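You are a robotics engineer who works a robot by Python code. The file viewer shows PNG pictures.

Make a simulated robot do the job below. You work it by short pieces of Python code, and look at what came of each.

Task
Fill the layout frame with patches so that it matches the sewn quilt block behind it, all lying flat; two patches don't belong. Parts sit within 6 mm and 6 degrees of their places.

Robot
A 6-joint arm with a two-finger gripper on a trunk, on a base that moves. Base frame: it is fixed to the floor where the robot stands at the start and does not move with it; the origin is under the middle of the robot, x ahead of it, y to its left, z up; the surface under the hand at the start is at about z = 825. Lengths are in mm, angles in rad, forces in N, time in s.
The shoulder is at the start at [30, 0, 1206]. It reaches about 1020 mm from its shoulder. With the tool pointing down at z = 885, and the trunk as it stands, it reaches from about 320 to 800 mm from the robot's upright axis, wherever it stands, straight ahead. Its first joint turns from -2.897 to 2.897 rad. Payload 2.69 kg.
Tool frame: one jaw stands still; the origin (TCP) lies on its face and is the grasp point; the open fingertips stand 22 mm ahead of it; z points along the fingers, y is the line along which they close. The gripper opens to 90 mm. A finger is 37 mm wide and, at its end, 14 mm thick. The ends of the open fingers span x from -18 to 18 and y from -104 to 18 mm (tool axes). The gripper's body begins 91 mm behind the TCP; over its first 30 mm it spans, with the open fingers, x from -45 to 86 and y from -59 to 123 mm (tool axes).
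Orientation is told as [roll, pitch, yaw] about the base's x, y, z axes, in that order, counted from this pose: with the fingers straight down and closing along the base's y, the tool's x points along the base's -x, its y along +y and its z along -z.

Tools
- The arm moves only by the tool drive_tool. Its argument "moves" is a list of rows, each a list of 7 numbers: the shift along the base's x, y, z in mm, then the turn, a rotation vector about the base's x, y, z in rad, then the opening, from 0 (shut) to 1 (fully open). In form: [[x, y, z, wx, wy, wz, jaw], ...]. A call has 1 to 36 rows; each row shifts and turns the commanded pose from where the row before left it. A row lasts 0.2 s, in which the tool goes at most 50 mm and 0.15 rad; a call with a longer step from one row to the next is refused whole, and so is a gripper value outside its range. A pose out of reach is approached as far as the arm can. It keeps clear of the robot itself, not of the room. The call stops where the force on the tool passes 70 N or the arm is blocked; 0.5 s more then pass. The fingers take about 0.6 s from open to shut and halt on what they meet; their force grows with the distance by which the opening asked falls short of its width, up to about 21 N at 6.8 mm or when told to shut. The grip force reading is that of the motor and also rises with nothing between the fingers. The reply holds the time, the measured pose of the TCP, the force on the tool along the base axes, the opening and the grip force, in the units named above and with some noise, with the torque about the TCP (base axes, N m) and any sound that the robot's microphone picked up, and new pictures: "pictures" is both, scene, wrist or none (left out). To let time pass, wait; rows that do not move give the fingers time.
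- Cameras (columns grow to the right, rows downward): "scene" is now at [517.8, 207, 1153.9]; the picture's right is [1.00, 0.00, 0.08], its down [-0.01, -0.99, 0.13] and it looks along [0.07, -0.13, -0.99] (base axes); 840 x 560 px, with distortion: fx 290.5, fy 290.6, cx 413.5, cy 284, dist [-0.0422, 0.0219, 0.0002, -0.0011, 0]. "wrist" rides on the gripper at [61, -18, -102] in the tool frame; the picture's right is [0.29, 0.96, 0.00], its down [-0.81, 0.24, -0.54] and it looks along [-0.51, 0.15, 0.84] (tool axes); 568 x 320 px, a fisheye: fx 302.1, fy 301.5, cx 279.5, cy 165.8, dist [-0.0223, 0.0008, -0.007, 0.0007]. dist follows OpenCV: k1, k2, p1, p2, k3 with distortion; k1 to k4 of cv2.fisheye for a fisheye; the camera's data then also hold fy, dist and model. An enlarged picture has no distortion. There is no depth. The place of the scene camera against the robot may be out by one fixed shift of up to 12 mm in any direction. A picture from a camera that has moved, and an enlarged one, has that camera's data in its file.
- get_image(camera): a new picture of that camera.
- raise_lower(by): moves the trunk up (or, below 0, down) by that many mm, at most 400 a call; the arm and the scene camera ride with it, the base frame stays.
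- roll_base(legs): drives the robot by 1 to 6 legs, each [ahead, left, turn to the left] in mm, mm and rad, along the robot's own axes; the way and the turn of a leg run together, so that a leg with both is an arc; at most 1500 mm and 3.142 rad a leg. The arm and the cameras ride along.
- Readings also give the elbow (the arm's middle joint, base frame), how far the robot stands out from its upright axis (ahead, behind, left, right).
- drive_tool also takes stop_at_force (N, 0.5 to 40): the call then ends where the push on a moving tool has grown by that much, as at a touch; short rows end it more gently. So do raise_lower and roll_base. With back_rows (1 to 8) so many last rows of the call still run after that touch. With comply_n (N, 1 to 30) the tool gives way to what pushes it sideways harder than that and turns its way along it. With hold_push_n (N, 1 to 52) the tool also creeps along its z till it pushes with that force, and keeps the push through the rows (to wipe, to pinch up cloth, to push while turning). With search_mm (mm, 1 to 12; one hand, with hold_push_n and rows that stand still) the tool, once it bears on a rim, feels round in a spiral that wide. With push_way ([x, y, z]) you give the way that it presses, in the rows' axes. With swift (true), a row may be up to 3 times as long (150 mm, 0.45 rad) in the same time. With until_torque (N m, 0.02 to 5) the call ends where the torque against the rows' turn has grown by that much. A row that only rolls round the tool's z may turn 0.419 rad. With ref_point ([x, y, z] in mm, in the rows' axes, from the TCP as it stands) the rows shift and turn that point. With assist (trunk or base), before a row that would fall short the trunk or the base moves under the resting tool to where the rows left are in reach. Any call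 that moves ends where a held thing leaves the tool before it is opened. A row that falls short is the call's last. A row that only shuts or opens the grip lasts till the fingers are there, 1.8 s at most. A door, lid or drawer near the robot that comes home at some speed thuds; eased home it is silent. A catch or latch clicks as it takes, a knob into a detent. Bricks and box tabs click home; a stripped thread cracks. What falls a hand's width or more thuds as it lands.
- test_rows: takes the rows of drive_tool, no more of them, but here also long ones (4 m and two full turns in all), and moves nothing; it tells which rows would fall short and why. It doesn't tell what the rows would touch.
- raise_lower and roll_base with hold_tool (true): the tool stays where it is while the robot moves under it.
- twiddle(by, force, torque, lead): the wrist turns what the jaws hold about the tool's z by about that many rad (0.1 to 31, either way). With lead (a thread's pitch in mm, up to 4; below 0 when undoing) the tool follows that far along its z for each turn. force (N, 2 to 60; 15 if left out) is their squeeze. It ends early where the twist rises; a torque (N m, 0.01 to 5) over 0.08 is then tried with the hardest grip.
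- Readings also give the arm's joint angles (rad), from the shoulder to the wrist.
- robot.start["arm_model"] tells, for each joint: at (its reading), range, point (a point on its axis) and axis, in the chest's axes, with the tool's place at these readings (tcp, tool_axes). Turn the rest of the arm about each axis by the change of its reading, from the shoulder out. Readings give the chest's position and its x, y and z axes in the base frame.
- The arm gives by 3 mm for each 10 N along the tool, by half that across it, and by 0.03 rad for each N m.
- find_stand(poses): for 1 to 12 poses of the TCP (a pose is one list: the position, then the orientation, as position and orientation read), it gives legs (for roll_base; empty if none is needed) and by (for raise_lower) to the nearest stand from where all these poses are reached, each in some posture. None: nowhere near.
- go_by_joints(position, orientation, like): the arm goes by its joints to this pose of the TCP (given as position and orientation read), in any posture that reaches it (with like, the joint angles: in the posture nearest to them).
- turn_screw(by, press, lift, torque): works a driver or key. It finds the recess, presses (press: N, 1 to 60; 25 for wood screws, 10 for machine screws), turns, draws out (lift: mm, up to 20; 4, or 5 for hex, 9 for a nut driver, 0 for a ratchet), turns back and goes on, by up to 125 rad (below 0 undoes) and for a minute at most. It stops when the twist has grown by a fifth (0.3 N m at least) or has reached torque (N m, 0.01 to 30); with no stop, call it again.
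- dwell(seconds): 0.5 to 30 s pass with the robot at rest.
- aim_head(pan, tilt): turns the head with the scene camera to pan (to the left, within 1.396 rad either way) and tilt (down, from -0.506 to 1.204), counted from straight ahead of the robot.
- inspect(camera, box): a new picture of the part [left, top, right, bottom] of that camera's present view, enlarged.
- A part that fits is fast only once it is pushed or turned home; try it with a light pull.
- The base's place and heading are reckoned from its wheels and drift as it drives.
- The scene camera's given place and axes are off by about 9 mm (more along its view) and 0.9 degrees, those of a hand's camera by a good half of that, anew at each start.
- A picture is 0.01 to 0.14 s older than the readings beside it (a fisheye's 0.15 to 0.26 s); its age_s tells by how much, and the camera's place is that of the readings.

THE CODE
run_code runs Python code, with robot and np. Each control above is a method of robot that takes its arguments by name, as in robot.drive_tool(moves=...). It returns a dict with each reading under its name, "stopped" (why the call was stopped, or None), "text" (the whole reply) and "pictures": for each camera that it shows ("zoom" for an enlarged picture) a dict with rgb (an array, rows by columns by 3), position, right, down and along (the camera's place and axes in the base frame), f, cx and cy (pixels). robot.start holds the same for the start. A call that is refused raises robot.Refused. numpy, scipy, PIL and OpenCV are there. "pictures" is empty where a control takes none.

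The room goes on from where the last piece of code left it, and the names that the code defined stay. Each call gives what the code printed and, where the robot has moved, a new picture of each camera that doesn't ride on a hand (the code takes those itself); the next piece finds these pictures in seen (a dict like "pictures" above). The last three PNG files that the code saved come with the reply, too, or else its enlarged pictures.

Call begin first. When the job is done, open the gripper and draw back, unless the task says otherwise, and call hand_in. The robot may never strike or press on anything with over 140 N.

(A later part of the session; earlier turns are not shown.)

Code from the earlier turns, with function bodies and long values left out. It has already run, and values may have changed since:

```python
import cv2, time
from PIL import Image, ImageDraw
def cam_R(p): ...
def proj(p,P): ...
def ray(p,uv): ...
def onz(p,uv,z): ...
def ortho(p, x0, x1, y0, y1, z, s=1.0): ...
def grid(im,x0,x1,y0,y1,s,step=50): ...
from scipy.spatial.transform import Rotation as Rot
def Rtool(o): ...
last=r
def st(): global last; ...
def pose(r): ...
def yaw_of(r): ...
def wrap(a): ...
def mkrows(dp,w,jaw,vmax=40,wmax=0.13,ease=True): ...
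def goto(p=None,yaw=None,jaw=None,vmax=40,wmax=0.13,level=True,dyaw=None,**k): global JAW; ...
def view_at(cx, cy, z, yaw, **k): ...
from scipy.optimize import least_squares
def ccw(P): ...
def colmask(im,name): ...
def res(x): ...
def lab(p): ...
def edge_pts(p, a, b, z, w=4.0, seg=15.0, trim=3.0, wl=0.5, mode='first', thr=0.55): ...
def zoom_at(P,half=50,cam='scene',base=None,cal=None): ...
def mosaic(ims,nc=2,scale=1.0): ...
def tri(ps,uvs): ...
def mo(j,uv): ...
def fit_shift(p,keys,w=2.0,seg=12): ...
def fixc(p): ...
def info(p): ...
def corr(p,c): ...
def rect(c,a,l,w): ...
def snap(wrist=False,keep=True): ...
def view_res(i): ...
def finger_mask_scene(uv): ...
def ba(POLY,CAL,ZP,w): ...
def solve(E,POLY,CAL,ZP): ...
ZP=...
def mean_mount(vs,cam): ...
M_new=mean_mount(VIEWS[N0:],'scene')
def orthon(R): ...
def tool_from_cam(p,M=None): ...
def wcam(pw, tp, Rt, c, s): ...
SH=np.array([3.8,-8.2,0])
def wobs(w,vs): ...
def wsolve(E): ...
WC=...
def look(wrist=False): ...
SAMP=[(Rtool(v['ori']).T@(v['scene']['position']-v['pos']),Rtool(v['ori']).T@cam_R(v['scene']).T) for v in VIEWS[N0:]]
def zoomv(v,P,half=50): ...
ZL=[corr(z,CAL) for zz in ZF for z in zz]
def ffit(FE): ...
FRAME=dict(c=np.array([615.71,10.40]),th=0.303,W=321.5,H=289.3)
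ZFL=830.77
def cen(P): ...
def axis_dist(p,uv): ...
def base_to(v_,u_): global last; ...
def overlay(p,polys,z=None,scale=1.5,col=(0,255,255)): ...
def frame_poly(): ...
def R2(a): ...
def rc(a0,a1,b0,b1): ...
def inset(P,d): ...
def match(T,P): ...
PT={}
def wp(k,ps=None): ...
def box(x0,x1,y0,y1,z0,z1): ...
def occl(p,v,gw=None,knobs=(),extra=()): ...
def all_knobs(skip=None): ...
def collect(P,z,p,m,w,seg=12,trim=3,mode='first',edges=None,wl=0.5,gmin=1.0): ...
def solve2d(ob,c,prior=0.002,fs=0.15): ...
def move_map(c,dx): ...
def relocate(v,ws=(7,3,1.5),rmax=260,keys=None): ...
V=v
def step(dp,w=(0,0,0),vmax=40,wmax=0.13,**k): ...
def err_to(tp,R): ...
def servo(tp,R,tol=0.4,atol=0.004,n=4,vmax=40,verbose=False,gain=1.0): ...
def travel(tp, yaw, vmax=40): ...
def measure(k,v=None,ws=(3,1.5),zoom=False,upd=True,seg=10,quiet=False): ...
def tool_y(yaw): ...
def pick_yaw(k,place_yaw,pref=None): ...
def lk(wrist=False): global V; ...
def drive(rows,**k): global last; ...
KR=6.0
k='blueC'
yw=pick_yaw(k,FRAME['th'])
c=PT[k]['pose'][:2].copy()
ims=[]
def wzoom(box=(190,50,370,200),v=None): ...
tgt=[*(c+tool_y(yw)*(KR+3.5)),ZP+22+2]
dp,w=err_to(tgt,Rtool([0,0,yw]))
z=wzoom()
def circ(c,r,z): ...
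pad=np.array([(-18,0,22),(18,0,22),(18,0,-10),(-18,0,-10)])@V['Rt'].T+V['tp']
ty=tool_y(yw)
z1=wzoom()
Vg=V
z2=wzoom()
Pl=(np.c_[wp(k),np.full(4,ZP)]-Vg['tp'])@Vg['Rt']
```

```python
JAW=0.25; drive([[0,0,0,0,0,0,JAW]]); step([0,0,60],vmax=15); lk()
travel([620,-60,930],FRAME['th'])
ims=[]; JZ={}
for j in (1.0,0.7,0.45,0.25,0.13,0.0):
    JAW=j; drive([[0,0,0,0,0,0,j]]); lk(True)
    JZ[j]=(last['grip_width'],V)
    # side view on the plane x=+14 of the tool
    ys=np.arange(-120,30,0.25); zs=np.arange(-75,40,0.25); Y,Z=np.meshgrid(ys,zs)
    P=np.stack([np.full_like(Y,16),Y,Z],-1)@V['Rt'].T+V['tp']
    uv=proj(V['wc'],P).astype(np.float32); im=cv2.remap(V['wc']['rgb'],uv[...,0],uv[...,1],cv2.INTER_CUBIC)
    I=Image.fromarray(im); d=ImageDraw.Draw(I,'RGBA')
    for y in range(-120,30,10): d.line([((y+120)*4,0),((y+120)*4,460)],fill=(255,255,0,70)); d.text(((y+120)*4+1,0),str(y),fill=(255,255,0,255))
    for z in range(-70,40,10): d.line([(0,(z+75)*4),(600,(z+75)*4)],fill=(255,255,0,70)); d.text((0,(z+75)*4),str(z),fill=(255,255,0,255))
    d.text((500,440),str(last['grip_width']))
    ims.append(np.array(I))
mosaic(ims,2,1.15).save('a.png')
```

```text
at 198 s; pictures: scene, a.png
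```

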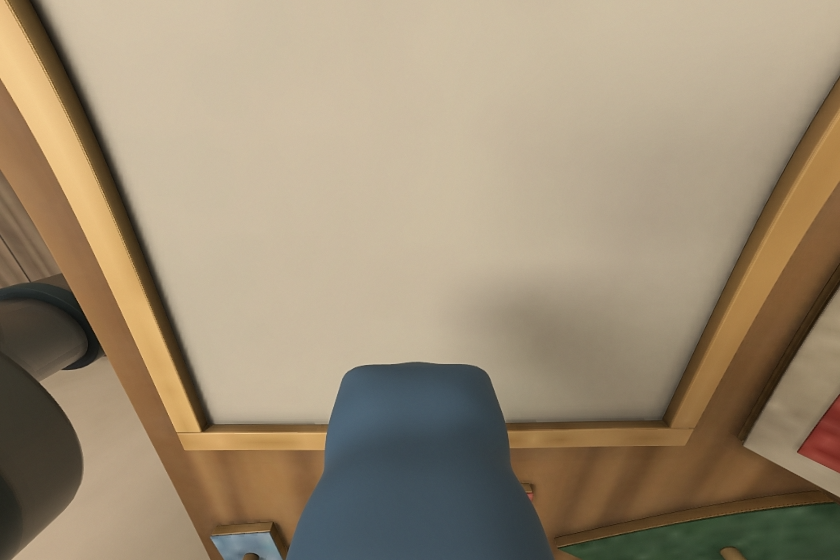

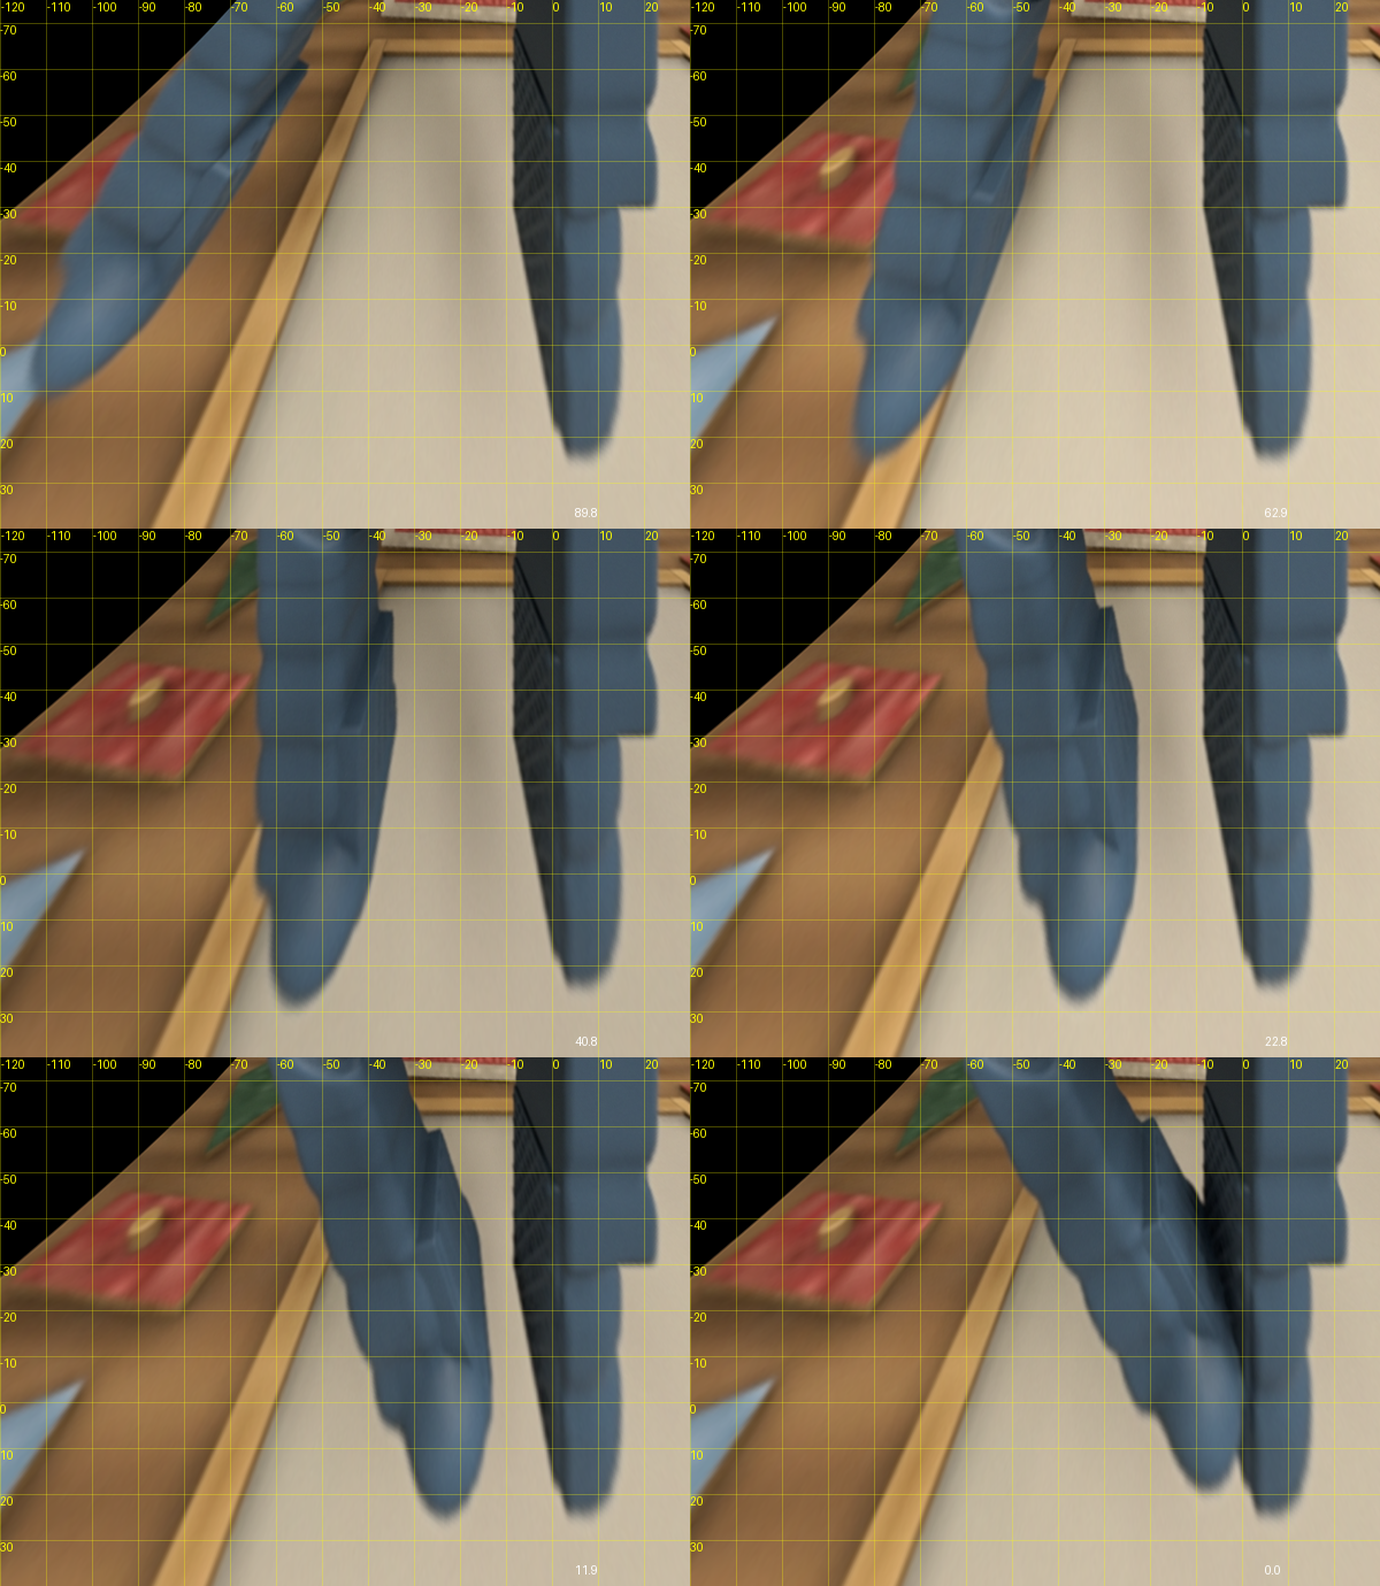

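```python
def Rtilt(yaw,phi=0,alpha=0):
    # phi>0 lowers the moving jaw (the -y side); alpha pitches about the tool's y
    R=Rtool([0,0,yaw])
    return R@Rot.from_rotvec([0,alpha,0]).as_matrix()@Rot.from_rotvec([-phi,0,0]).as_matrix()
print(Rtilt(0,0.3)@np.array([0,-10,0]))
JAW=0.125; drive([[0,0,0,0,0,0,JAW]]); lk()
fc=FRAME['c']; TT=[]
for ph in (12,24,36,48):
    R=Rtilt(FRAME['th'],np.radians(ph))
    dp,w=err_to([fc[0],fc[1]+30,ZFL+48],R); step(dp,w,vmax=20); lk(); f0=V['force']
    drive([[0,0,-1.0,0,0,0,JAW]]*34,stop_at_force=2.5); lk()
    dn=V['Rt'].T@[0,0,-1]; TT.append((dn,V['tp'][2]-ZFL,V['gw']))
    print(ph,last['stopped'] is not None,dn.round(3),round(V['tp'][2]-ZFL,2),V['gw'],(V['force']-f0).round(2),last['ft_torque'],'fixed tip would give',round(22*dn[2],2))
    step([0,0,15],vmax=8); lk()
```

```text
[ 0.         -9.55336489 -2.95520207]
12 False [ 0.002 -0.207  0.978] 21.55 11.0 [-0.7  -1.24  1.6 ] [-0.03, 0.05, 0.05] fixed tip would give 21.52
24 False [ 0.    -0.404  0.915] 20.88 10.3 [ 0.57 -0.07  2.08] [-0.04, -0.08, -0.01] fixed tip would give 20.12
36 False [-0.004 -0.587  0.81 ] 25.0 10.4 [ 0.08 -0.45  2.26] [-0.05, -0.03, -0.01] fixed tip would give 17.81
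48 False [-0.001 -0.743  0.669] 27.39 9.6 [-0.98  1.4   2.48] [-0.03, -0.03, 0.01] fixed tip would give 14.72
at 240 s; pictures: scene
```

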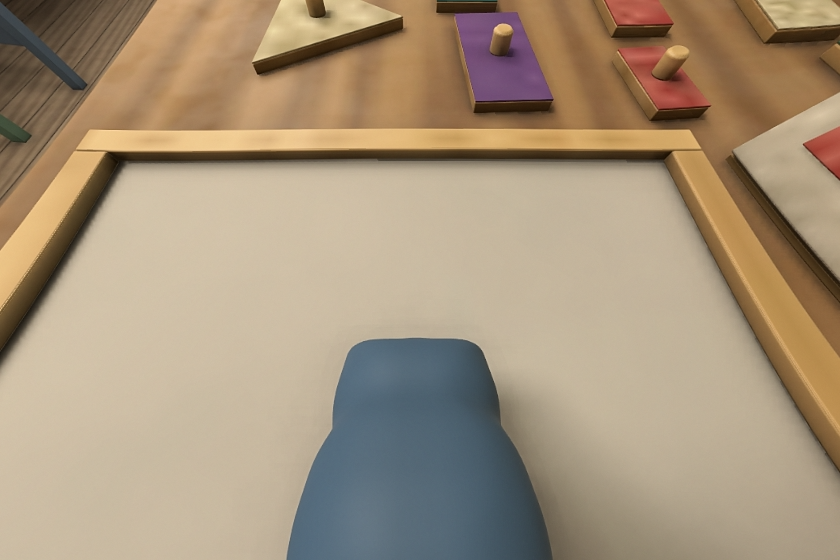

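```python
JAW=0.25
dp,w=err_to([fc[0],fc[1]+30,ZFL+90],Rtilt(FRAME['th'])); step(dp,w,vmax=20); lk()
k='blueC'; c=PT[k]['pose'][:2].copy()
travel([*(c-tool_y(yw)*45),ZP+22+60],yw); measure(k); c=PT[k]['pose'][:2].copy(); ty=tool_y(yw)
travel([*(c+ty*(KR+3)),ZP+22+60],yw,vmax=20)
servo([*(c+ty*(KR+3)),ZP+22+18],yw,tol=1.2,atol=0.006,n=2,vmax=10)
servo([*(c+ty*(KR+0.5)),ZP+22+3],yw,tol=1.2,atol=0.006,n=2,vmax=5); f0=V['force']
drive([[0,0,-0.5,0,0,0,JAW]]*12,stop_at_force=1.5); lk(True)
print(V['Rt'].T@(np.r_[c,ZP]-V['tp']),V['force']-f0)
ims=[wzoom()['rgb']]
for g in (15,11.5,8.4):
    JAW=g/90; drive([[0,0,0,0,0,0,JAW]]); lk(); print(g,last['grip_width'],last['grasp_force'],V['force']-f0,V['Rt'].T@(np.r_[c,ZP]-V['tp']))
    ims.append(wzoom()['rgb'])
mosaic(ims,2,1.1).save('w.png')
```

```text
measure blueC 20 edges [0, 1, 2, 3] moved [ 0.627 -0.009 -0.   ] res 0.084 out 0 sg [0.3  0.35 0.76]
[ 0.85825563 -5.947378   22.66074846] [ 0.26  0.22 -0.07]
15 14.9 0.1 [ 0.31 -0.14 -0.14] [ 0.69035652 -5.69223426 22.63715151]
11.5 12.1 0.1 [ 0.24  0.13 -0.17] [ 0.34711162 -6.03725422 22.68780073]
8.4 9.6 3.6 [ 0.83  0.05 -0.17] [ 1.22242286 -5.68258468 22.77032348]
at 259 s; pictures: scene, w.png
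```

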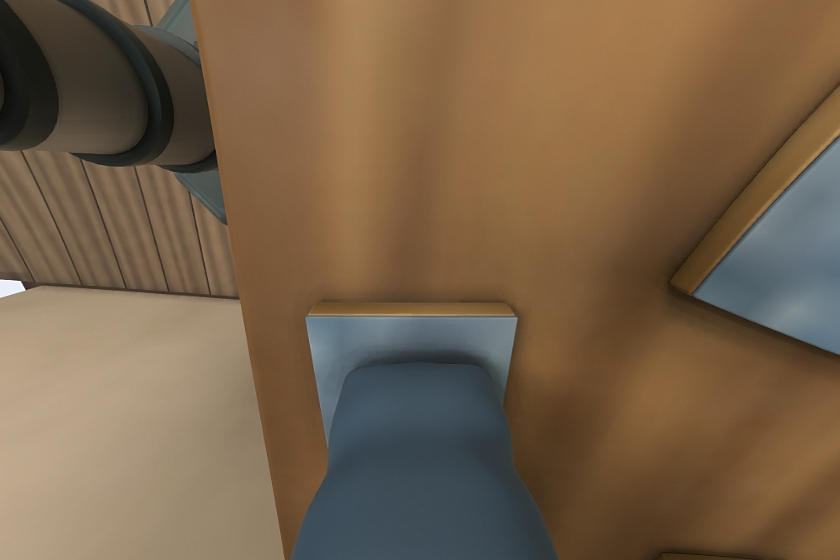

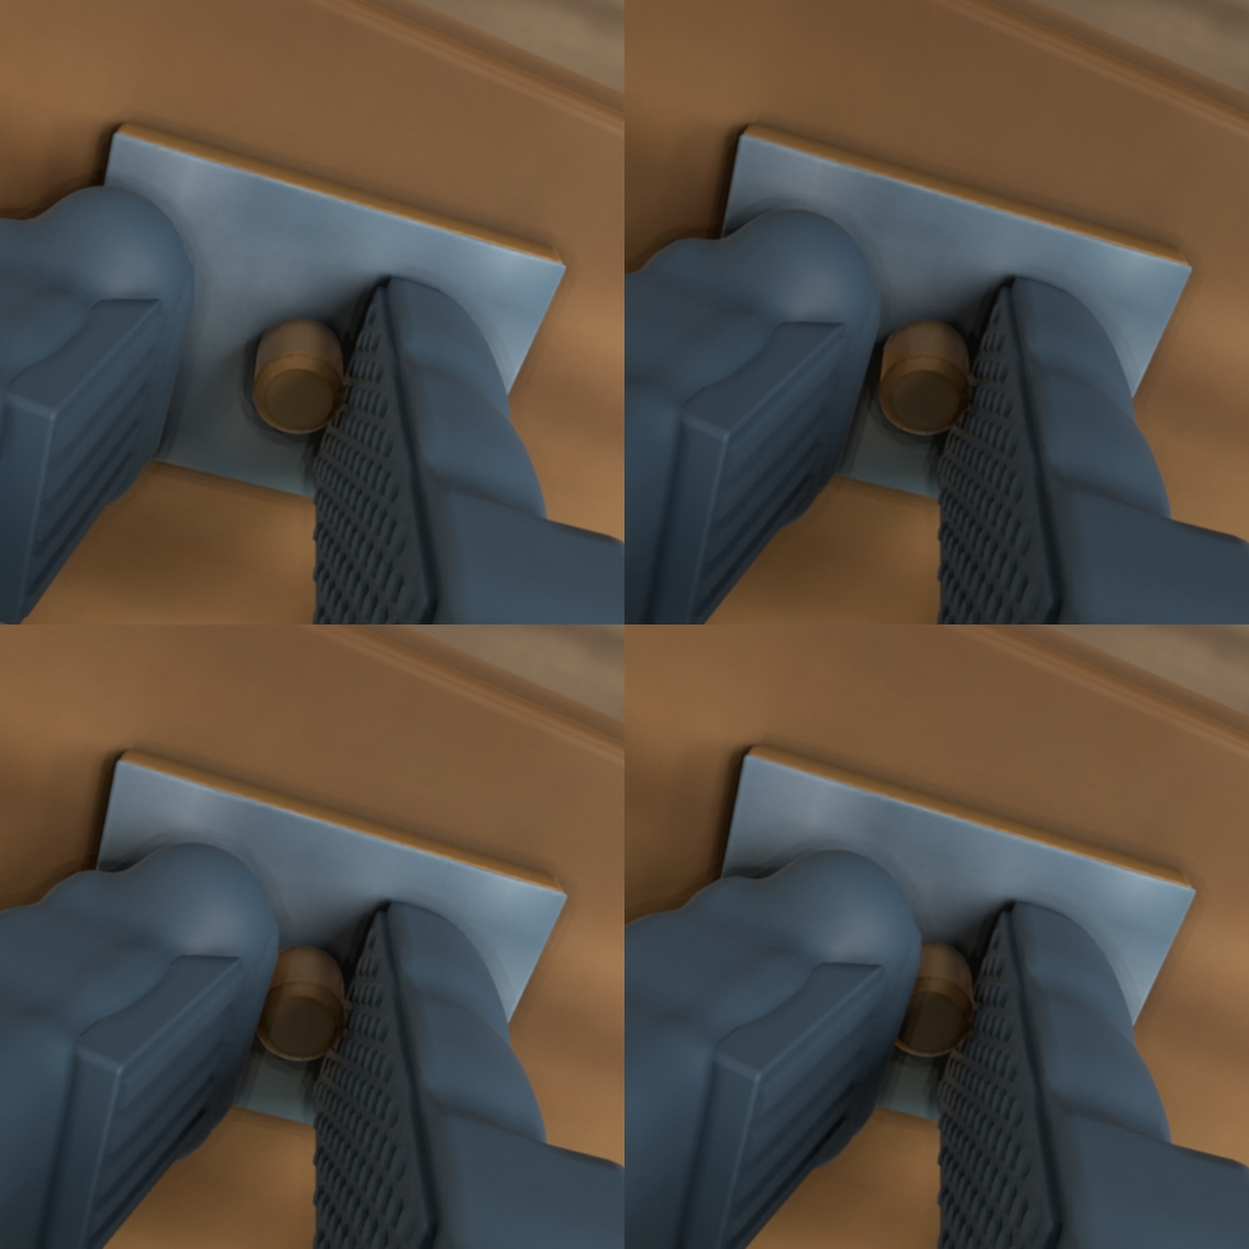

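```python
Vg=V
Pl=(np.c_[wp(k),np.full(4,ZP)]-Vg['tp'])@Vg['Rt']
ims=[]
for i in range(2):
    step([0,0,3],vmax=1); lk(True); print(last['grip_width'],last['grasp_force'],V['force']-f0,V['tp'])
    ims.append(np.array(overlay(wzoom(),[Pl@V['Rt'].T+V['tp']],ZP,1.2)))
mosaic(ims).save('w.png')
```

```text
STOPPED: stopped in row 5: the held thing left the tool; the commanded pose is now the measured one
7.9 0.0 [ 0.22 -0.27 -0.29] [ 562.27831796 -326.13392238  858.61401369]
7.9 0.0 [ 0.17  0.09 -0.41] [ 562.18487194 -325.13400526  860.41763671]
at 263 s; pictures: scene, w.png
```

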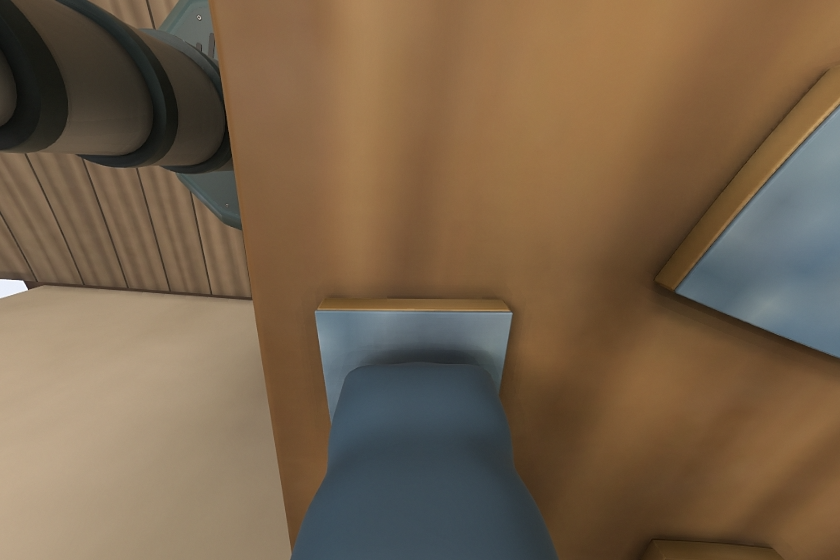

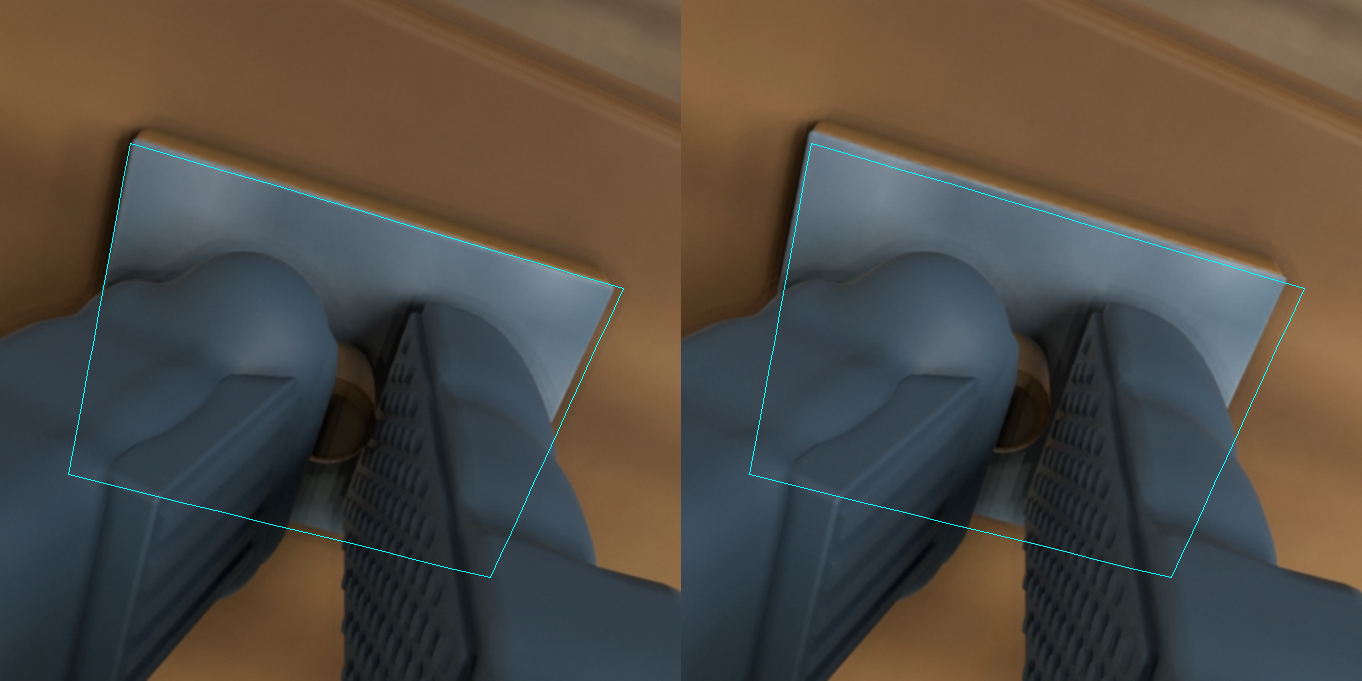

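```python
PHI=np.radians(18)
def gpose(c,ztop,yaw,g,clr):
    R=Rtilt(yaw,PHI)
    tip=np.r_[np.asarray(c)+tool_y(yaw)*(KR+12.2*np.tan(PHI)+clr),ztop+g]
    return tip-22*R[:,2],R
def tip_of(v=None):
    v=v or V; return v['tp']+22*v['Rt'][:,2]
def gstate(c,ztop,yaw):
    d=tip_of()-np.r_[c,ztop]; ty=tool_y(yaw)
    return 'along %.2f clr %.2f gap %.2f'%(d[0]*ty[1]-d[1]*ty[0],d[:2]@ty-KR-12.2*np.tan(PHI),d[2])
JAW=20/90; drive([[0,0,0,0,0,0,JAW]]); step([0,0,45],vmax=12); lk()
tp,R=gpose(c,ZP,yw,50,-30); dp,w=err_to(tp,R); step(dp,w,vmax=20); lk(); measure(k); c=PT[k]['pose'][:2].copy()
servo(*gpose(c,ZP,yw,40,2),tol=2,atol=0.01,n=1,vmax=10)
servo(*gpose(c,ZP,yw,18,2),tol=1.0,atol=0.006,n=2,vmax=10); f0=V['force']; print(gstate(c,ZP,yw))
dp,w=err_to(*gpose(c,ZP,yw,6,1.5)); step(dp,vmax=3,stop_at_force=2); lk(); print(last['stopped'],gstate(c,ZP,yw),V['force']-f0)
ims=[wzoom()['rgb']]
JAW=14/90; drive([[0,0,0,0,0,0,JAW]]); lk(); print(last['grip_width'],gstate(c,ZP,yw))
dp,w=err_to(*gpose(c,ZP,yw,2.5,1)); step(dp,vmax=1,stop_at_force=2)
drive([[0,0,-0.5,0,0,0,JAW]]*10,stop_at_force=1.5); lk(); print(last['stopped'],gstate(c,ZP,yw),V['force']-f0)
ims.append(wzoom()['rgb'])
mosaic(ims,2,1.2).save('w.png')
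```

```text
measure blueC 14 edges [0, 2, 3] moved [-0.107 -0.373 -0.012] res 0.045 out 0 sg [0.36 0.48 1.03]
along 0.86 clr 2.70 gap 17.62
None along 0.22 clr 0.38 gap 5.52 [0.84 0.35 0.15]
14.0 along 0.14 clr 0.45 gap 5.78
None along -0.06 clr 0.77 gap 0.97 [0.65 0.04 0.03]
at 278 s; pictures: scene, w.png
```

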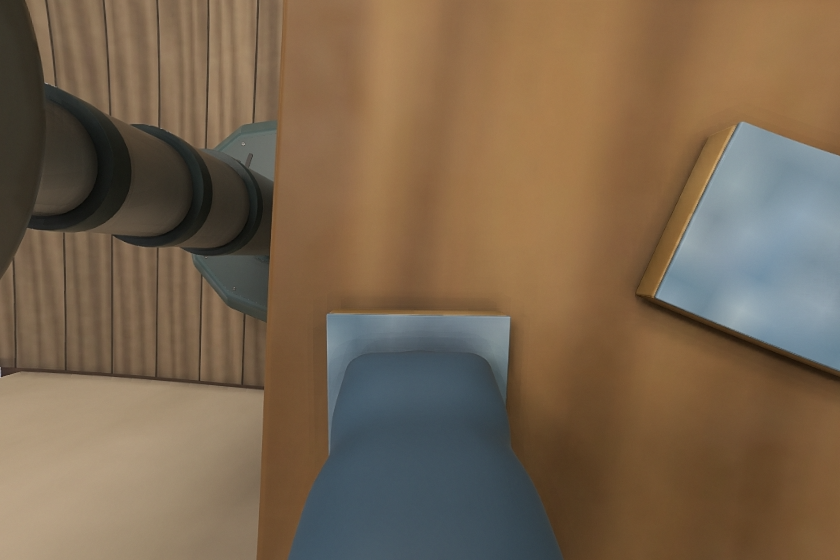

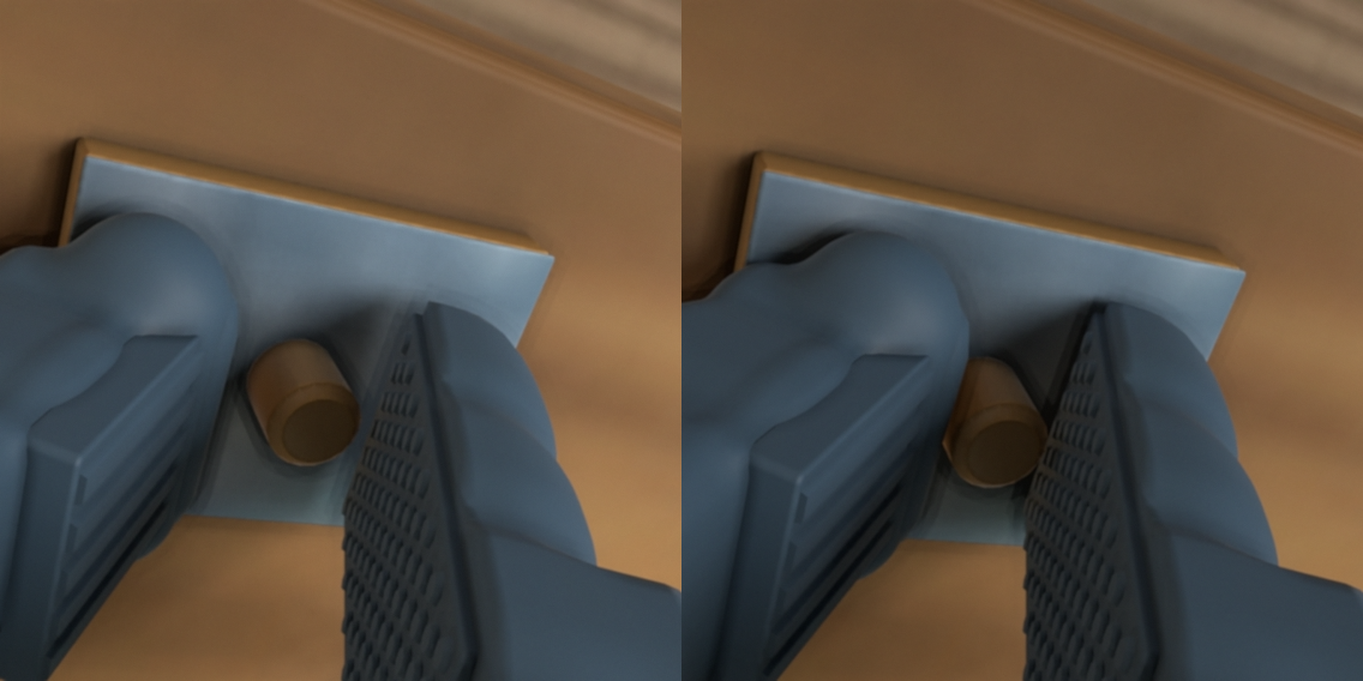

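```python
def cam_in(p,R,t):
    q=dict(p); q['position']=R.T@(p['position']-t)
    for a in ('right','down','along'): q[a]=R.T@p[a]
    return q
def fit6(k,R,t,pics,v=None,ws=(3,1.2),prior=0.02,quiet=False):
    v=v or V; T=PT[k]['T']; Ri,ti=R.copy(),t.copy()
    for w in ws:
        O=[];D=[];A_=[];N_=[];I_=[]
        for ip,p in enumerate(pics):
            lab(p)
            kn=np.array([(8*np.cos(a),8*np.sin(a),z) for a in np.arange(0,6.28,0.5) for z in (0,13.5)])@R.T+t
            m=occl(p,v,gw=v['gw'],extra=[kn]); q=cam_in(p,R,t)
            for e,pt,n,d in collect(T,0,q,m,w,seg=7,trim=2.5):
                dd=R@(np.r_[pt,0]-q['position']); O.append(p['position']); D.append(dd/np.linalg.norm(dd)); A_.append(T[e]); N_.append(n); I_.append((ip,e))
        if len(O)<6: print('too few'); return None
        O,D,A_,N_=map(np.array,(O,D,A_,N_))
        def f(x):
            Rx=Rot.from_rotvec(x[3:]/40).as_matrix()@R; tx=t+x[:3]
            o=(O-tx)@Rx; d=D@Rx; W=o[:,:2]-d[:,:2]*(o[:,2]/d[:,2])[:,None]
            return np.r_[((W-A_)*N_).sum(1),(tx-ti)*prior,Rot.from_matrix(Rx@Ri.T).as_rotvec()*40*prior]
        so=least_squares(f,np.zeros(6),loss='soft_l1',f_scale=0.15); so=least_squares(f,so.x,loss='cauchy',f_scale=0.15)
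        R=Rot.from_rotvec(so.x[3:]/40).as_matrix()@R; t=t+so.x[:3]
    r_=so.fun[:-6]
    if not quiet: print('  fit6 n',len(r_),{i:I_.count(i) for i in sorted(set(I_))},'res %.3f'%np.median(np.abs(r_)),'out',int((np.abs(r_)>0.4).sum()),'dt',(t-ti).round(2),'drot',Rot.from_matrix(R@Ri.T).as_rotvec().round(4))
    return R,t
def Rz(a): return Rot.from_euler('z',a).as_matrix()
def flat_pose(k): d=PT[k]; return Rz(d['pose'][2]),np.r_[d['pose'][:2],d['z']]
def poly3(k,R,t): return np.c_[PT[k]['T'],np.zeros(len(PT[k]['T']))]@R.T+t
lk(True)
Rp,tp_=fit6(k,*flat_pose(k),[V['sc'],V['wc']])
z=wzoom((170,40,390,200)); fit6(k,*flat_pose(k),[V['sc'],z])
JAW=7.5/90; drive([[0,0,0,0,0,0,JAW]]); lk(True); print(last['grip_width'],last['grasp_force'],V['force']-f0,gstate(c,ZP,yw))
z=wzoom((170,40,390,200)); Rp,tp_=fit6(k,*flat_pose(k),[V['sc'],z]); ims=[np.array(overlay(z,[poly3(k,Rp,tp_)],0,1.1))]
HAND=(V['Rt'].T@Rp,V['Rt'].T@(tp_-V['tp']))
def held(v=None):
    v=v or V; return v['Rt']@HAND[0],v['Rt']@HAND[1]+v['tp']
step([0,0,6],vmax=2); lk(True); print(last['grip_width'],last['grasp_force'],V['force']-f0,gstate(c,ZP,yw))
z=wzoom((170,40,390,200)); Rp,tp_=fit6(k,*held(),[V['sc'],z]); ims.append(np.array(overlay(z,[poly3(k,Rp,tp_)],0,1.1))); print(Rp[:,2],tp_)
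mosaic(ims).save('w.png')
```

```text
fit6 n 17 {(0, 0): 2, (0, 2): 1, (0, 3): 6, (1, 0): 6, (1, 2): 1, (1, 3): 1} res 0.010 out 1 dt [-0.09  0.17 -0.35] drot [ 0.0087 -0.0084  0.0016]
  fit6 n 16 {(0, 0): 1, (0, 2): 1, (0, 3): 6, (1, 0): 6, (1, 2): 1, (1, 3): 1} res 0.009 out 1 dt [-0.35  0.21  0.66] drot [-0.0053 -0.     -0.0018]
10.6 9.9 [0.43 0.42 0.22] along -0.23 clr 0.85 gap 0.97
  fit6 n 17 {(0, 0): 2, (0, 2): 2, (0, 3): 6, (1, 0): 6, (1, 3): 1} res 0.013 out 1 dt [-0.68  1.13  0.13] drot [-0.0104 -0.0006 -0.0027]
10.6 9.2 [ 0.39  0.12 -0.75] along 0.09 clr 1.03 gap 6.67
  fit6 n 17 {(0, 0): 2, (0, 2): 2, (0, 3): 6, (1, 0): 6, (1, 3): 1} res 0.011 out 1 dt [ 0.01  0.   -0.03] drot [0.0004 0.     0.0002]
[-8.05453748e-04  1.01068553e-02  9.99948600e-01] [ 563.32114282 -330.81517983  838.85060427]
at 282 s; pictures: scene, w.png
```

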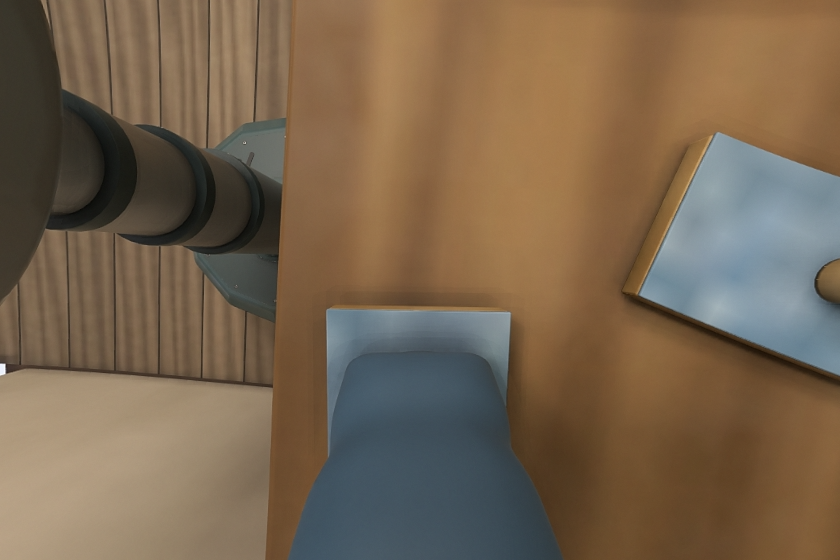

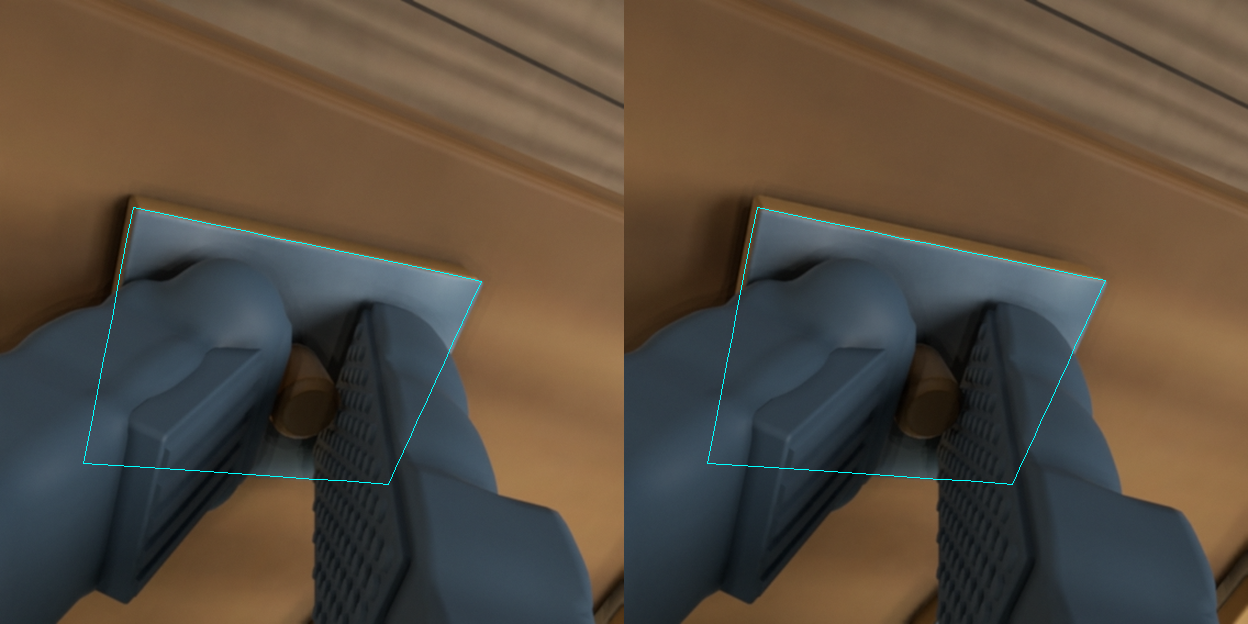

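```python
robot.dwell(seconds=15); lk(True); print(last['grip_width'],last['grasp_force'])
z=wzoom((170,40,390,200)); Rp,tp_=fit6(k,*held(),[V['sc'],z])
# more samples for the camera-to-tool link
print(len(SAMP),np.mean([s_[0] for s_ in SAMP],0),np.std([s_[0] for s_ in SAMP],0),M_new[0])
```

```text
10.6 9.3
  fit6 n 17 {(0, 0): 2, (0, 2): 2, (0, 3): 6, (1, 0): 6, (1, 3): 1} res 0.011 out 1 dt [-0.    0.   -0.05] drot [-0.0005  0.0004 -0.0002]
91 [  0.07012239  68.39588104 -47.46476793] [0.62935607 0.5809739  0.61031465] [ 2.05889953e-04  6.82836479e+01 -4.73764966e+01]
at 297 s; pictures: scene, 473_zoom.png
```

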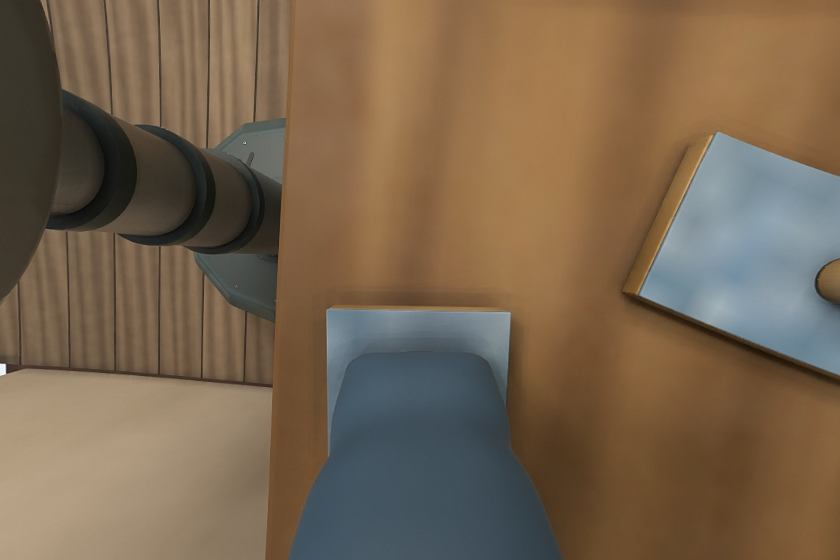

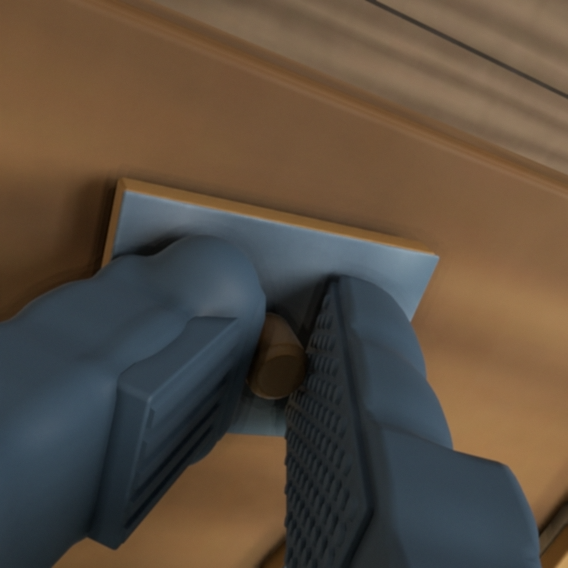

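```python
# outer rim model from the earlier zooms
OUT=rect([615.71,10.40],0.303-np.pi/2,353,321); FEo=[]
for i,p in enumerate(ZL):
    for e in range(4):
        for q,g in edge_pts(p,OUT[e],OUT[(e+1)%4],836.8,w=1.5,seg=8,trim=3,wl=0.7,mode='max'):
            t_=OUT[(e+1)%4]-OUT[e]; n_=np.array([t_[1],-t_[0]])/np.linalg.norm(t_)
            if (p['position'][:2]-q)@n_<0 and g>1.5: FEo.append((p,e,proj(p,[*q,836.8]),i))
O_=np.array([f[0]['position'] for f in FEo]); D_=np.array([ray(f[0],f[2])[0] for f in FEo]); ee=np.array([f[1] for f in FEo])
def f(x):
    Pq=rect(x[:2]+[615.71,10.4],x[2]/150+0.303-np.pi/2,353+x[3],321+x[4]); a=Pq[ee]; b=Pq[(ee+1)%4]; t=(b-a)/np.linalg.norm(b-a,axis=1)[:,None]
    W=(O_+D_*((836.8+x[5]-O_[:,2])/D_[:,2])[:,None])[:,:2]-a
    return W[:,0]*t[:,1]-W[:,1]*t[:,0]
so=least_squares(f,np.zeros(6)+0.1,loss='soft_l1',f_scale=0.1); print(len(FEo),so.x.round(3),np.median(np.abs(so.fun)))
FOUT=so.x.copy()
PT[k]['where']='hand'
def f2w(ab):
    return FRAME['c']+R2(FRAME['th']-np.pi/2)@(np.asarray(ab,float)-[FRAME['W']/2,FRAME['H']/2])
def w2f(xy):
    return (np.asarray(xy,float)-FRAME['c'])@R2(FRAME['th']-np.pi/2)+[FRAME['W']/2,FRAME['H']/2]
def hand_for(Rp,tp):
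    Rt=Rp@HAND[0].T
    return tp-Rt@HAND[1],Rt
def slot(ab,z,dth=0): return Rz(FRAME['th']-np.pi/2+dth),np.r_[f2w(ab),z]
def move_to(tp,R,vmax=30,wmax=0.1,wrist=False,**kw):
    dp,w=err_to(tp,R); step(dp,w,vmax,wmax,**kw); s_=last['stopped']; lk(wrist); return s_
step([0,0,50],vmax=15); lk()
move_to(*hand_for(*slot((215,190),ZFL+95)),wrist=True)
print(last['grip_width'])
```

```text
192 [-0.143  0.059 -0.009 -0.782 -0.682  0.16 ] 0.08721626746377265
10.6
at 303 s; pictures: scene
```

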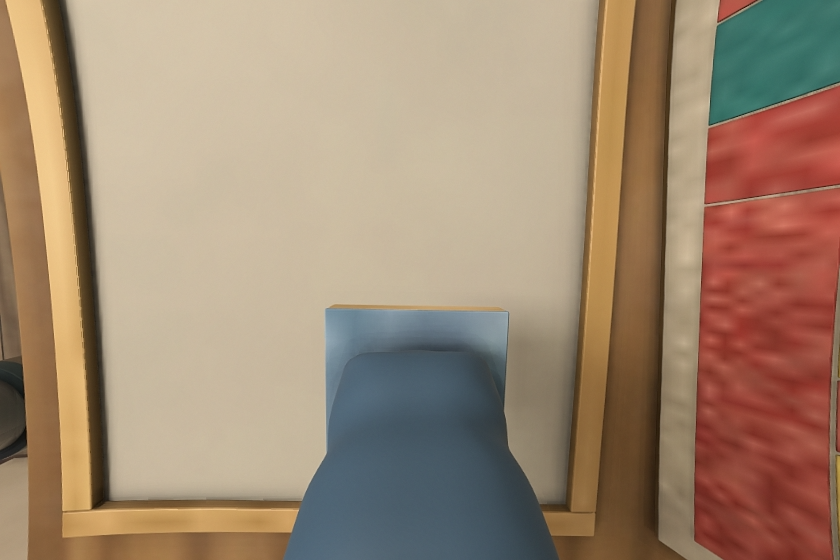

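```python
FRAME['W']=321.2; FRAME['H']=289.1
ZRIM=836.96
def frame_obs(p,v,w):
    Po=rect(FRAME['c'],FRAME['th']-np.pi/2,352.2,320.3); ex=[]
    if any(d['where']=='hand' for d in PT.values()):
        kk=[a for a,d in PT.items() if d['where']=='hand'][0]; Pq=poly3(kk,*held(v)); ex=[np.r_[Pq,Pq-[0,0,7]]]
    m=cv2.dilate(occl(p,v,gw=v['gw'],knobs=all_knobs(),extra=ex),np.ones((9,9),np.uint8))
    return [o for o in collect(Po,ZRIM,p,m,w,seg=10,mode='max',wl=0.7,gmin=1.5) if (p['position'][:2]-o[1])@o[2]<0]
def measure_frame(v=None,spots=None,half=60,upd=True):
    v=v or V; pics=[]
    W_,H_=FRAME['W'],FRAME['H']
    if spots is None: spots=[(a,b) for a in (-16,W_*.25,W_*.5,W_*.75,W_+16) for b in (-16,H_*.25,H_*.5,H_*.75,H_+16) if a<0 or b<0 or a>W_ or b>H_]
    for ab in spots:
        P=[*f2w(ab),ZRIM]; u=proj(v['sc'],P)
        if 30<u[0]<810 and 20<u[1]<545 and not(u[1]>300 and abs(u[0]-415)<110): pics.append(zoomv(v,P,half))
    tot=np.zeros(3); c0=FRAME['c'].copy(); t0=FRAME['th']
    for w in (2.0,1.0):
        ob=sum([frame_obs(p,v,w) for p in pics],[]); dx,r_,sg=solve2d(ob,FRAME['c']); FRAME['c']=FRAME['c']+dx[:2]; FRAME['th']+=dx[2]; tot+=dx
    print('frame',len(pics),'pics',{e:sum(o[0]==e for o in ob) for e in range(4)},'moved',tot.round(4),'res %.3f'%np.median(np.abs(r_)),'per edge',[round(float(np.median([r for r,o in zip(r_,ob) if o[0]==e] or [np.nan])),2) for e in range(4)],sg.round(2))
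    if not upd: FRAME['c']=c0; FRAME['th']=t0
measure_frame()
ZF_=ZFL+6.2
def hstate(k,v=None):
    Rp,t=held(v); ab=w2f(t[:2]); dth=wrap(np.arctan2(Rp[1,0],Rp[0,0])-FRAME['th']+np.pi/2); n=Rz(FRAME['th']-np.pi/2).T@Rp[:,2]
    return ab,t[2]-ZF_,dth,n[:2]
def hs(k,v=None):
    ab,h,dth,n=hstate(k,v); return 'a %.2f b %.2f h %.2f dth %.4f tilt %.3f %.3f'%(*ab,h,dth,*n)
def refit_hand(k,box=None,prior=(0.02,0.02,0.3,0.3,0.3,0.02),quiet=False):
    global HAND
    if 'wc' not in V: lk(True)
    out=fit6(k,*held(),[V['sc'],V['wc']],prior=np.array(prior),quiet=quiet)
    if out is not None: HAND=(V['Rt'].T@out[0],V['Rt'].T@(out[1]-V['tp']))
def fit6(k,R,t,pics,v=None,ws=(3,1.2),prior=0.02,quiet=False):
    v=v or V; T=PT[k]['T']; Ri,ti=R.copy(),t.copy(); prior=np.ones(6)*prior
    for w in ws:
        O=[];D=[];A_=[];N_=[];I_=[];Wt=[]
        for ip,p in enumerate(pics):
            lab(p)
            kn=np.array([(8*np.cos(a),8*np.sin(a),z) for a in np.arange(0,6.28,0.5) for z in (0,13.5)])@R.T+t
            m=occl(p,v,gw=v['gw'],extra=[kn]); q=cam_in(p,R,t)
            for e,pt,n,d in collect(T,0,q,m,w,seg=7,trim=2.5):
                dd=R@(np.r_[pt,0]-q['position']); O.append(p['position']); D.append(dd/np.linalg.norm(dd)); A_.append(T[e]); N_.append(n); I_.append((ip,e)); Wt.append(0.5 if ip else 1.0)
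        if len(O)<6: print('too few'); return None
        O,D,A_,N_,Wt=map(np.array,(O,D,A_,N_,Wt))
        def f(x):
            Rx=Rot.from_rotvec(x[3:]/40).as_matrix()@R; tx=t+x[:3]
            o=(O-tx)@Rx; d=D@Rx; W=o[:,:2]-d[:,:2]*(o[:,2]/d[:,2])[:,None]
            return np.r_[((W-A_)*N_).sum(1)*Wt,np.r_[tx-ti,Rot.from_matrix(Rx@Ri.T).as_rotvec()*40]*prior]
        so=least_squares(f,np.zeros(6),loss='soft_l1',f_scale=0.15); so=least_squares(f,so.x,loss='cauchy',f_scale=0.15)
        R=Rot.from_rotvec(so.x[3:]/40).as_matrix()@R; t=t+so.x[:3]
    r_=so.fun[:-6]
    if not quiet: print('  fit6 n',len(r_),''.join('%s%d:%d '%('sw'[min(i[0],1)],i[1],I_.count(i)) for i in sorted(set(I_))),'res %.3f'%np.median(np.abs(r_)),'out',int((np.abs(r_)>0.4).sum()),'dt',(t-ti).round(2),'drot',Rot.from_matrix(R@Ri.T).as_rotvec().round(4))
    return R,t
refit_hand(k)
tgt=np.array([FRAME['W']-31.8,FRAME['H']-23.8])
move_to(*hand_for(*slot(tgt-[4,4],ZF_+30)),vmax=20); print(hs(k))
move_to(*hand_for(*slot(tgt-[4,4],ZF_+10)),vmax=8,wrist=True); print(hs(k),tgt,V['force'])
refit_hand(k); print(hs(k))
overlay(V['wc'],[poly3(k,*held()),np.c_[frame_poly(),np.full(4,ZRIM)]],0,2).save('w.png')
```

```text
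frame 8 pics {0: 14, 1: 9, 2: 22, 3: 0} moved [-0.1314  0.0746  0.0004] res 0.010 per edge [-0.01, -0.0, -0.01, nan] [0.26 0.38 0.11]
  fit6 n 17 s0:2 s2:2 s3:6 w0:6 w3:1  res 0.022 out 0 dt [ 0.05  0.   -0.16] drot [-0.     -0.0018 -0.0004]
a 283.80 b 262.71 h 30.15 dth -0.0033 tilt 0.001 -0.003
a 287.25 b 259.97 h 10.15 dth -0.0032 tilt 0.001 -0.003 [289.4 265.3] [ 0.34  0.33 -0.02]
  fit6 n 17 s0:2 s2:2 s3:6 w0:6 w3:1  res 0.010 out 0 dt [-0.04 -0.02 -0.05] drot [ 0.0004  0.0008 -0.0002]
a 287.26 b 259.93 h 10.10 dth -0.0034 tilt 0.001 -0.003
at 308 s; pictures: scene, w.png
```

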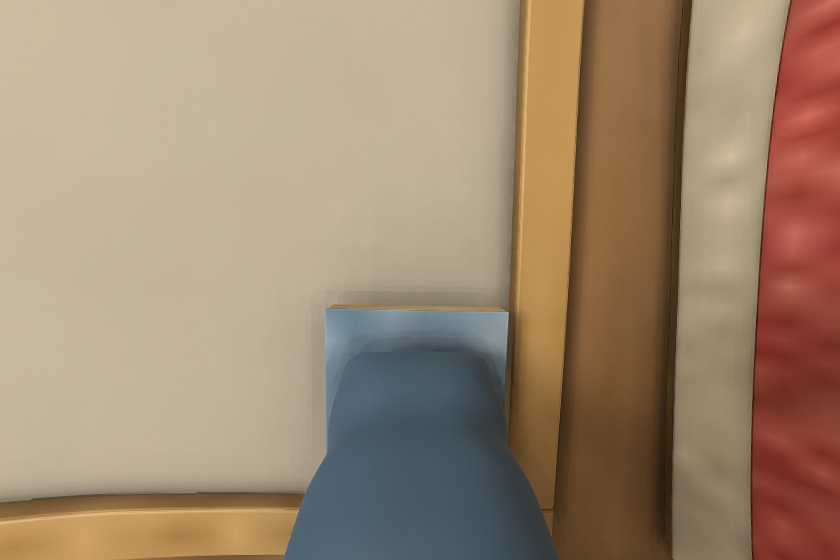

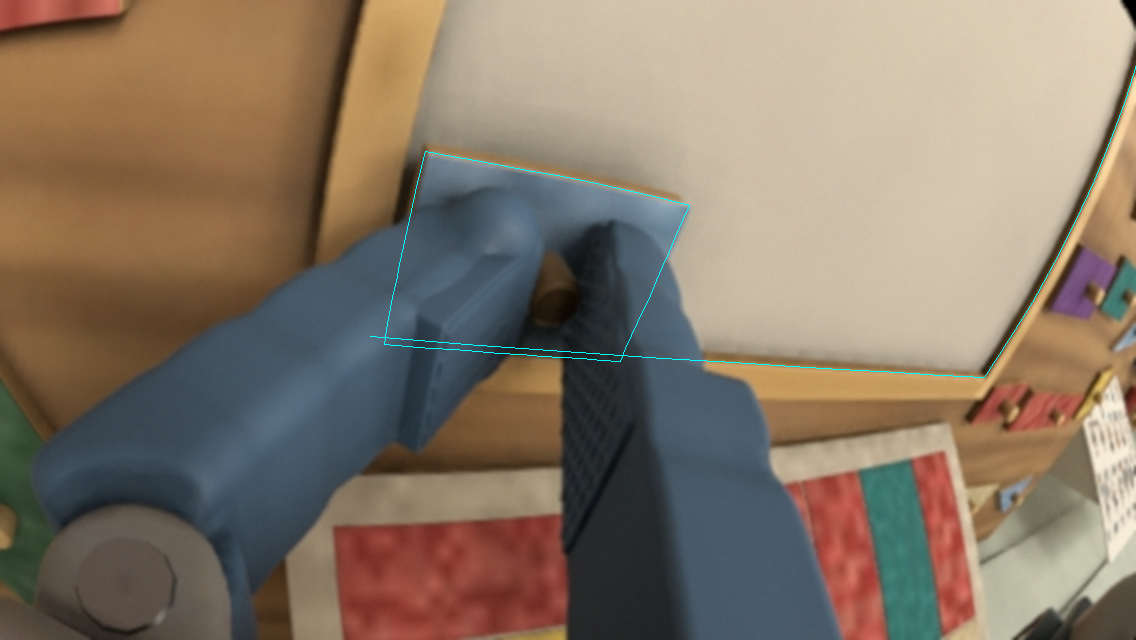

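```python
def fvec(ab_h): return np.r_[R2(FRAME['th']-np.pi/2)@np.asarray(ab_h[:2],float),ab_h[2]]
def ff(f0): return (Rz(FRAME['th']-np.pi/2).T@(V['force']-f0)).round(1)
f0=V['force'].copy()
step(fvec([-1,0,-9]),vmax=3,stop_at_force=2.5); print(last['stopped']); lk(); print(hs(k),ff(f0))
for i in range(8):
    ab,h,dth,n=hstate(k); e=np.r_[tgt+0.2-ab,0.8-h]; F=ff(f0)
    if np.abs(e[:2]).max()<0.25 or (F[0]<-1.5 and F[1]<-1.5): break
    e[:2]=np.where(F[:2]<-1.5,0,e[:2]); d=np.clip(e*0.7,-2.5,2.5)
    step(fvec(d),vmax=1.5); lk(); print(d.round(2),hs(k),ff(f0))
lk(True); refit_hand(k); print(hs(k))
Image.fromarray(wzoom((150,30,420,210))['rgb']).save('w.png')
```

```text
stopped in row 6: the force on the tool changed by as much as was asked; the commanded pose now lies on the row's line, as far along as the tool got
a 286.13 b 259.73 h 0.68 dth -0.0035 tilt 0.002 -0.002 [ 0.2 -0.9  1. ]
[2.43 2.5  0.08] a 288.74 b 261.36 h 0.60 dth -0.0036 tilt 0.001 -0.003 [ 0.5 -0.5  0.8]
[0.6  2.5  0.14] a 289.42 b 263.33 h 1.58 dth -0.0032 tilt 0.002 -0.003 [-0.  -0.2 -0.4]
[ 0.12  1.52 -0.54] a 289.60 b 265.37 h 0.64 dth -0.0024 tilt 0.002 -0.001 [-1.3 -2.5  2.2]
  fit6 n 17 s0:2 s2:2 s3:6 w0:6 w3:1  res 0.019 out 0 dt [-0.06  0.05  0.03] drot [0.001  0.     0.0031]
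a 289.52 b 265.32 h 0.66 dth 0.0006 tilt 0.004 -0.001
at 316 s; pictures: scene, w.png
```

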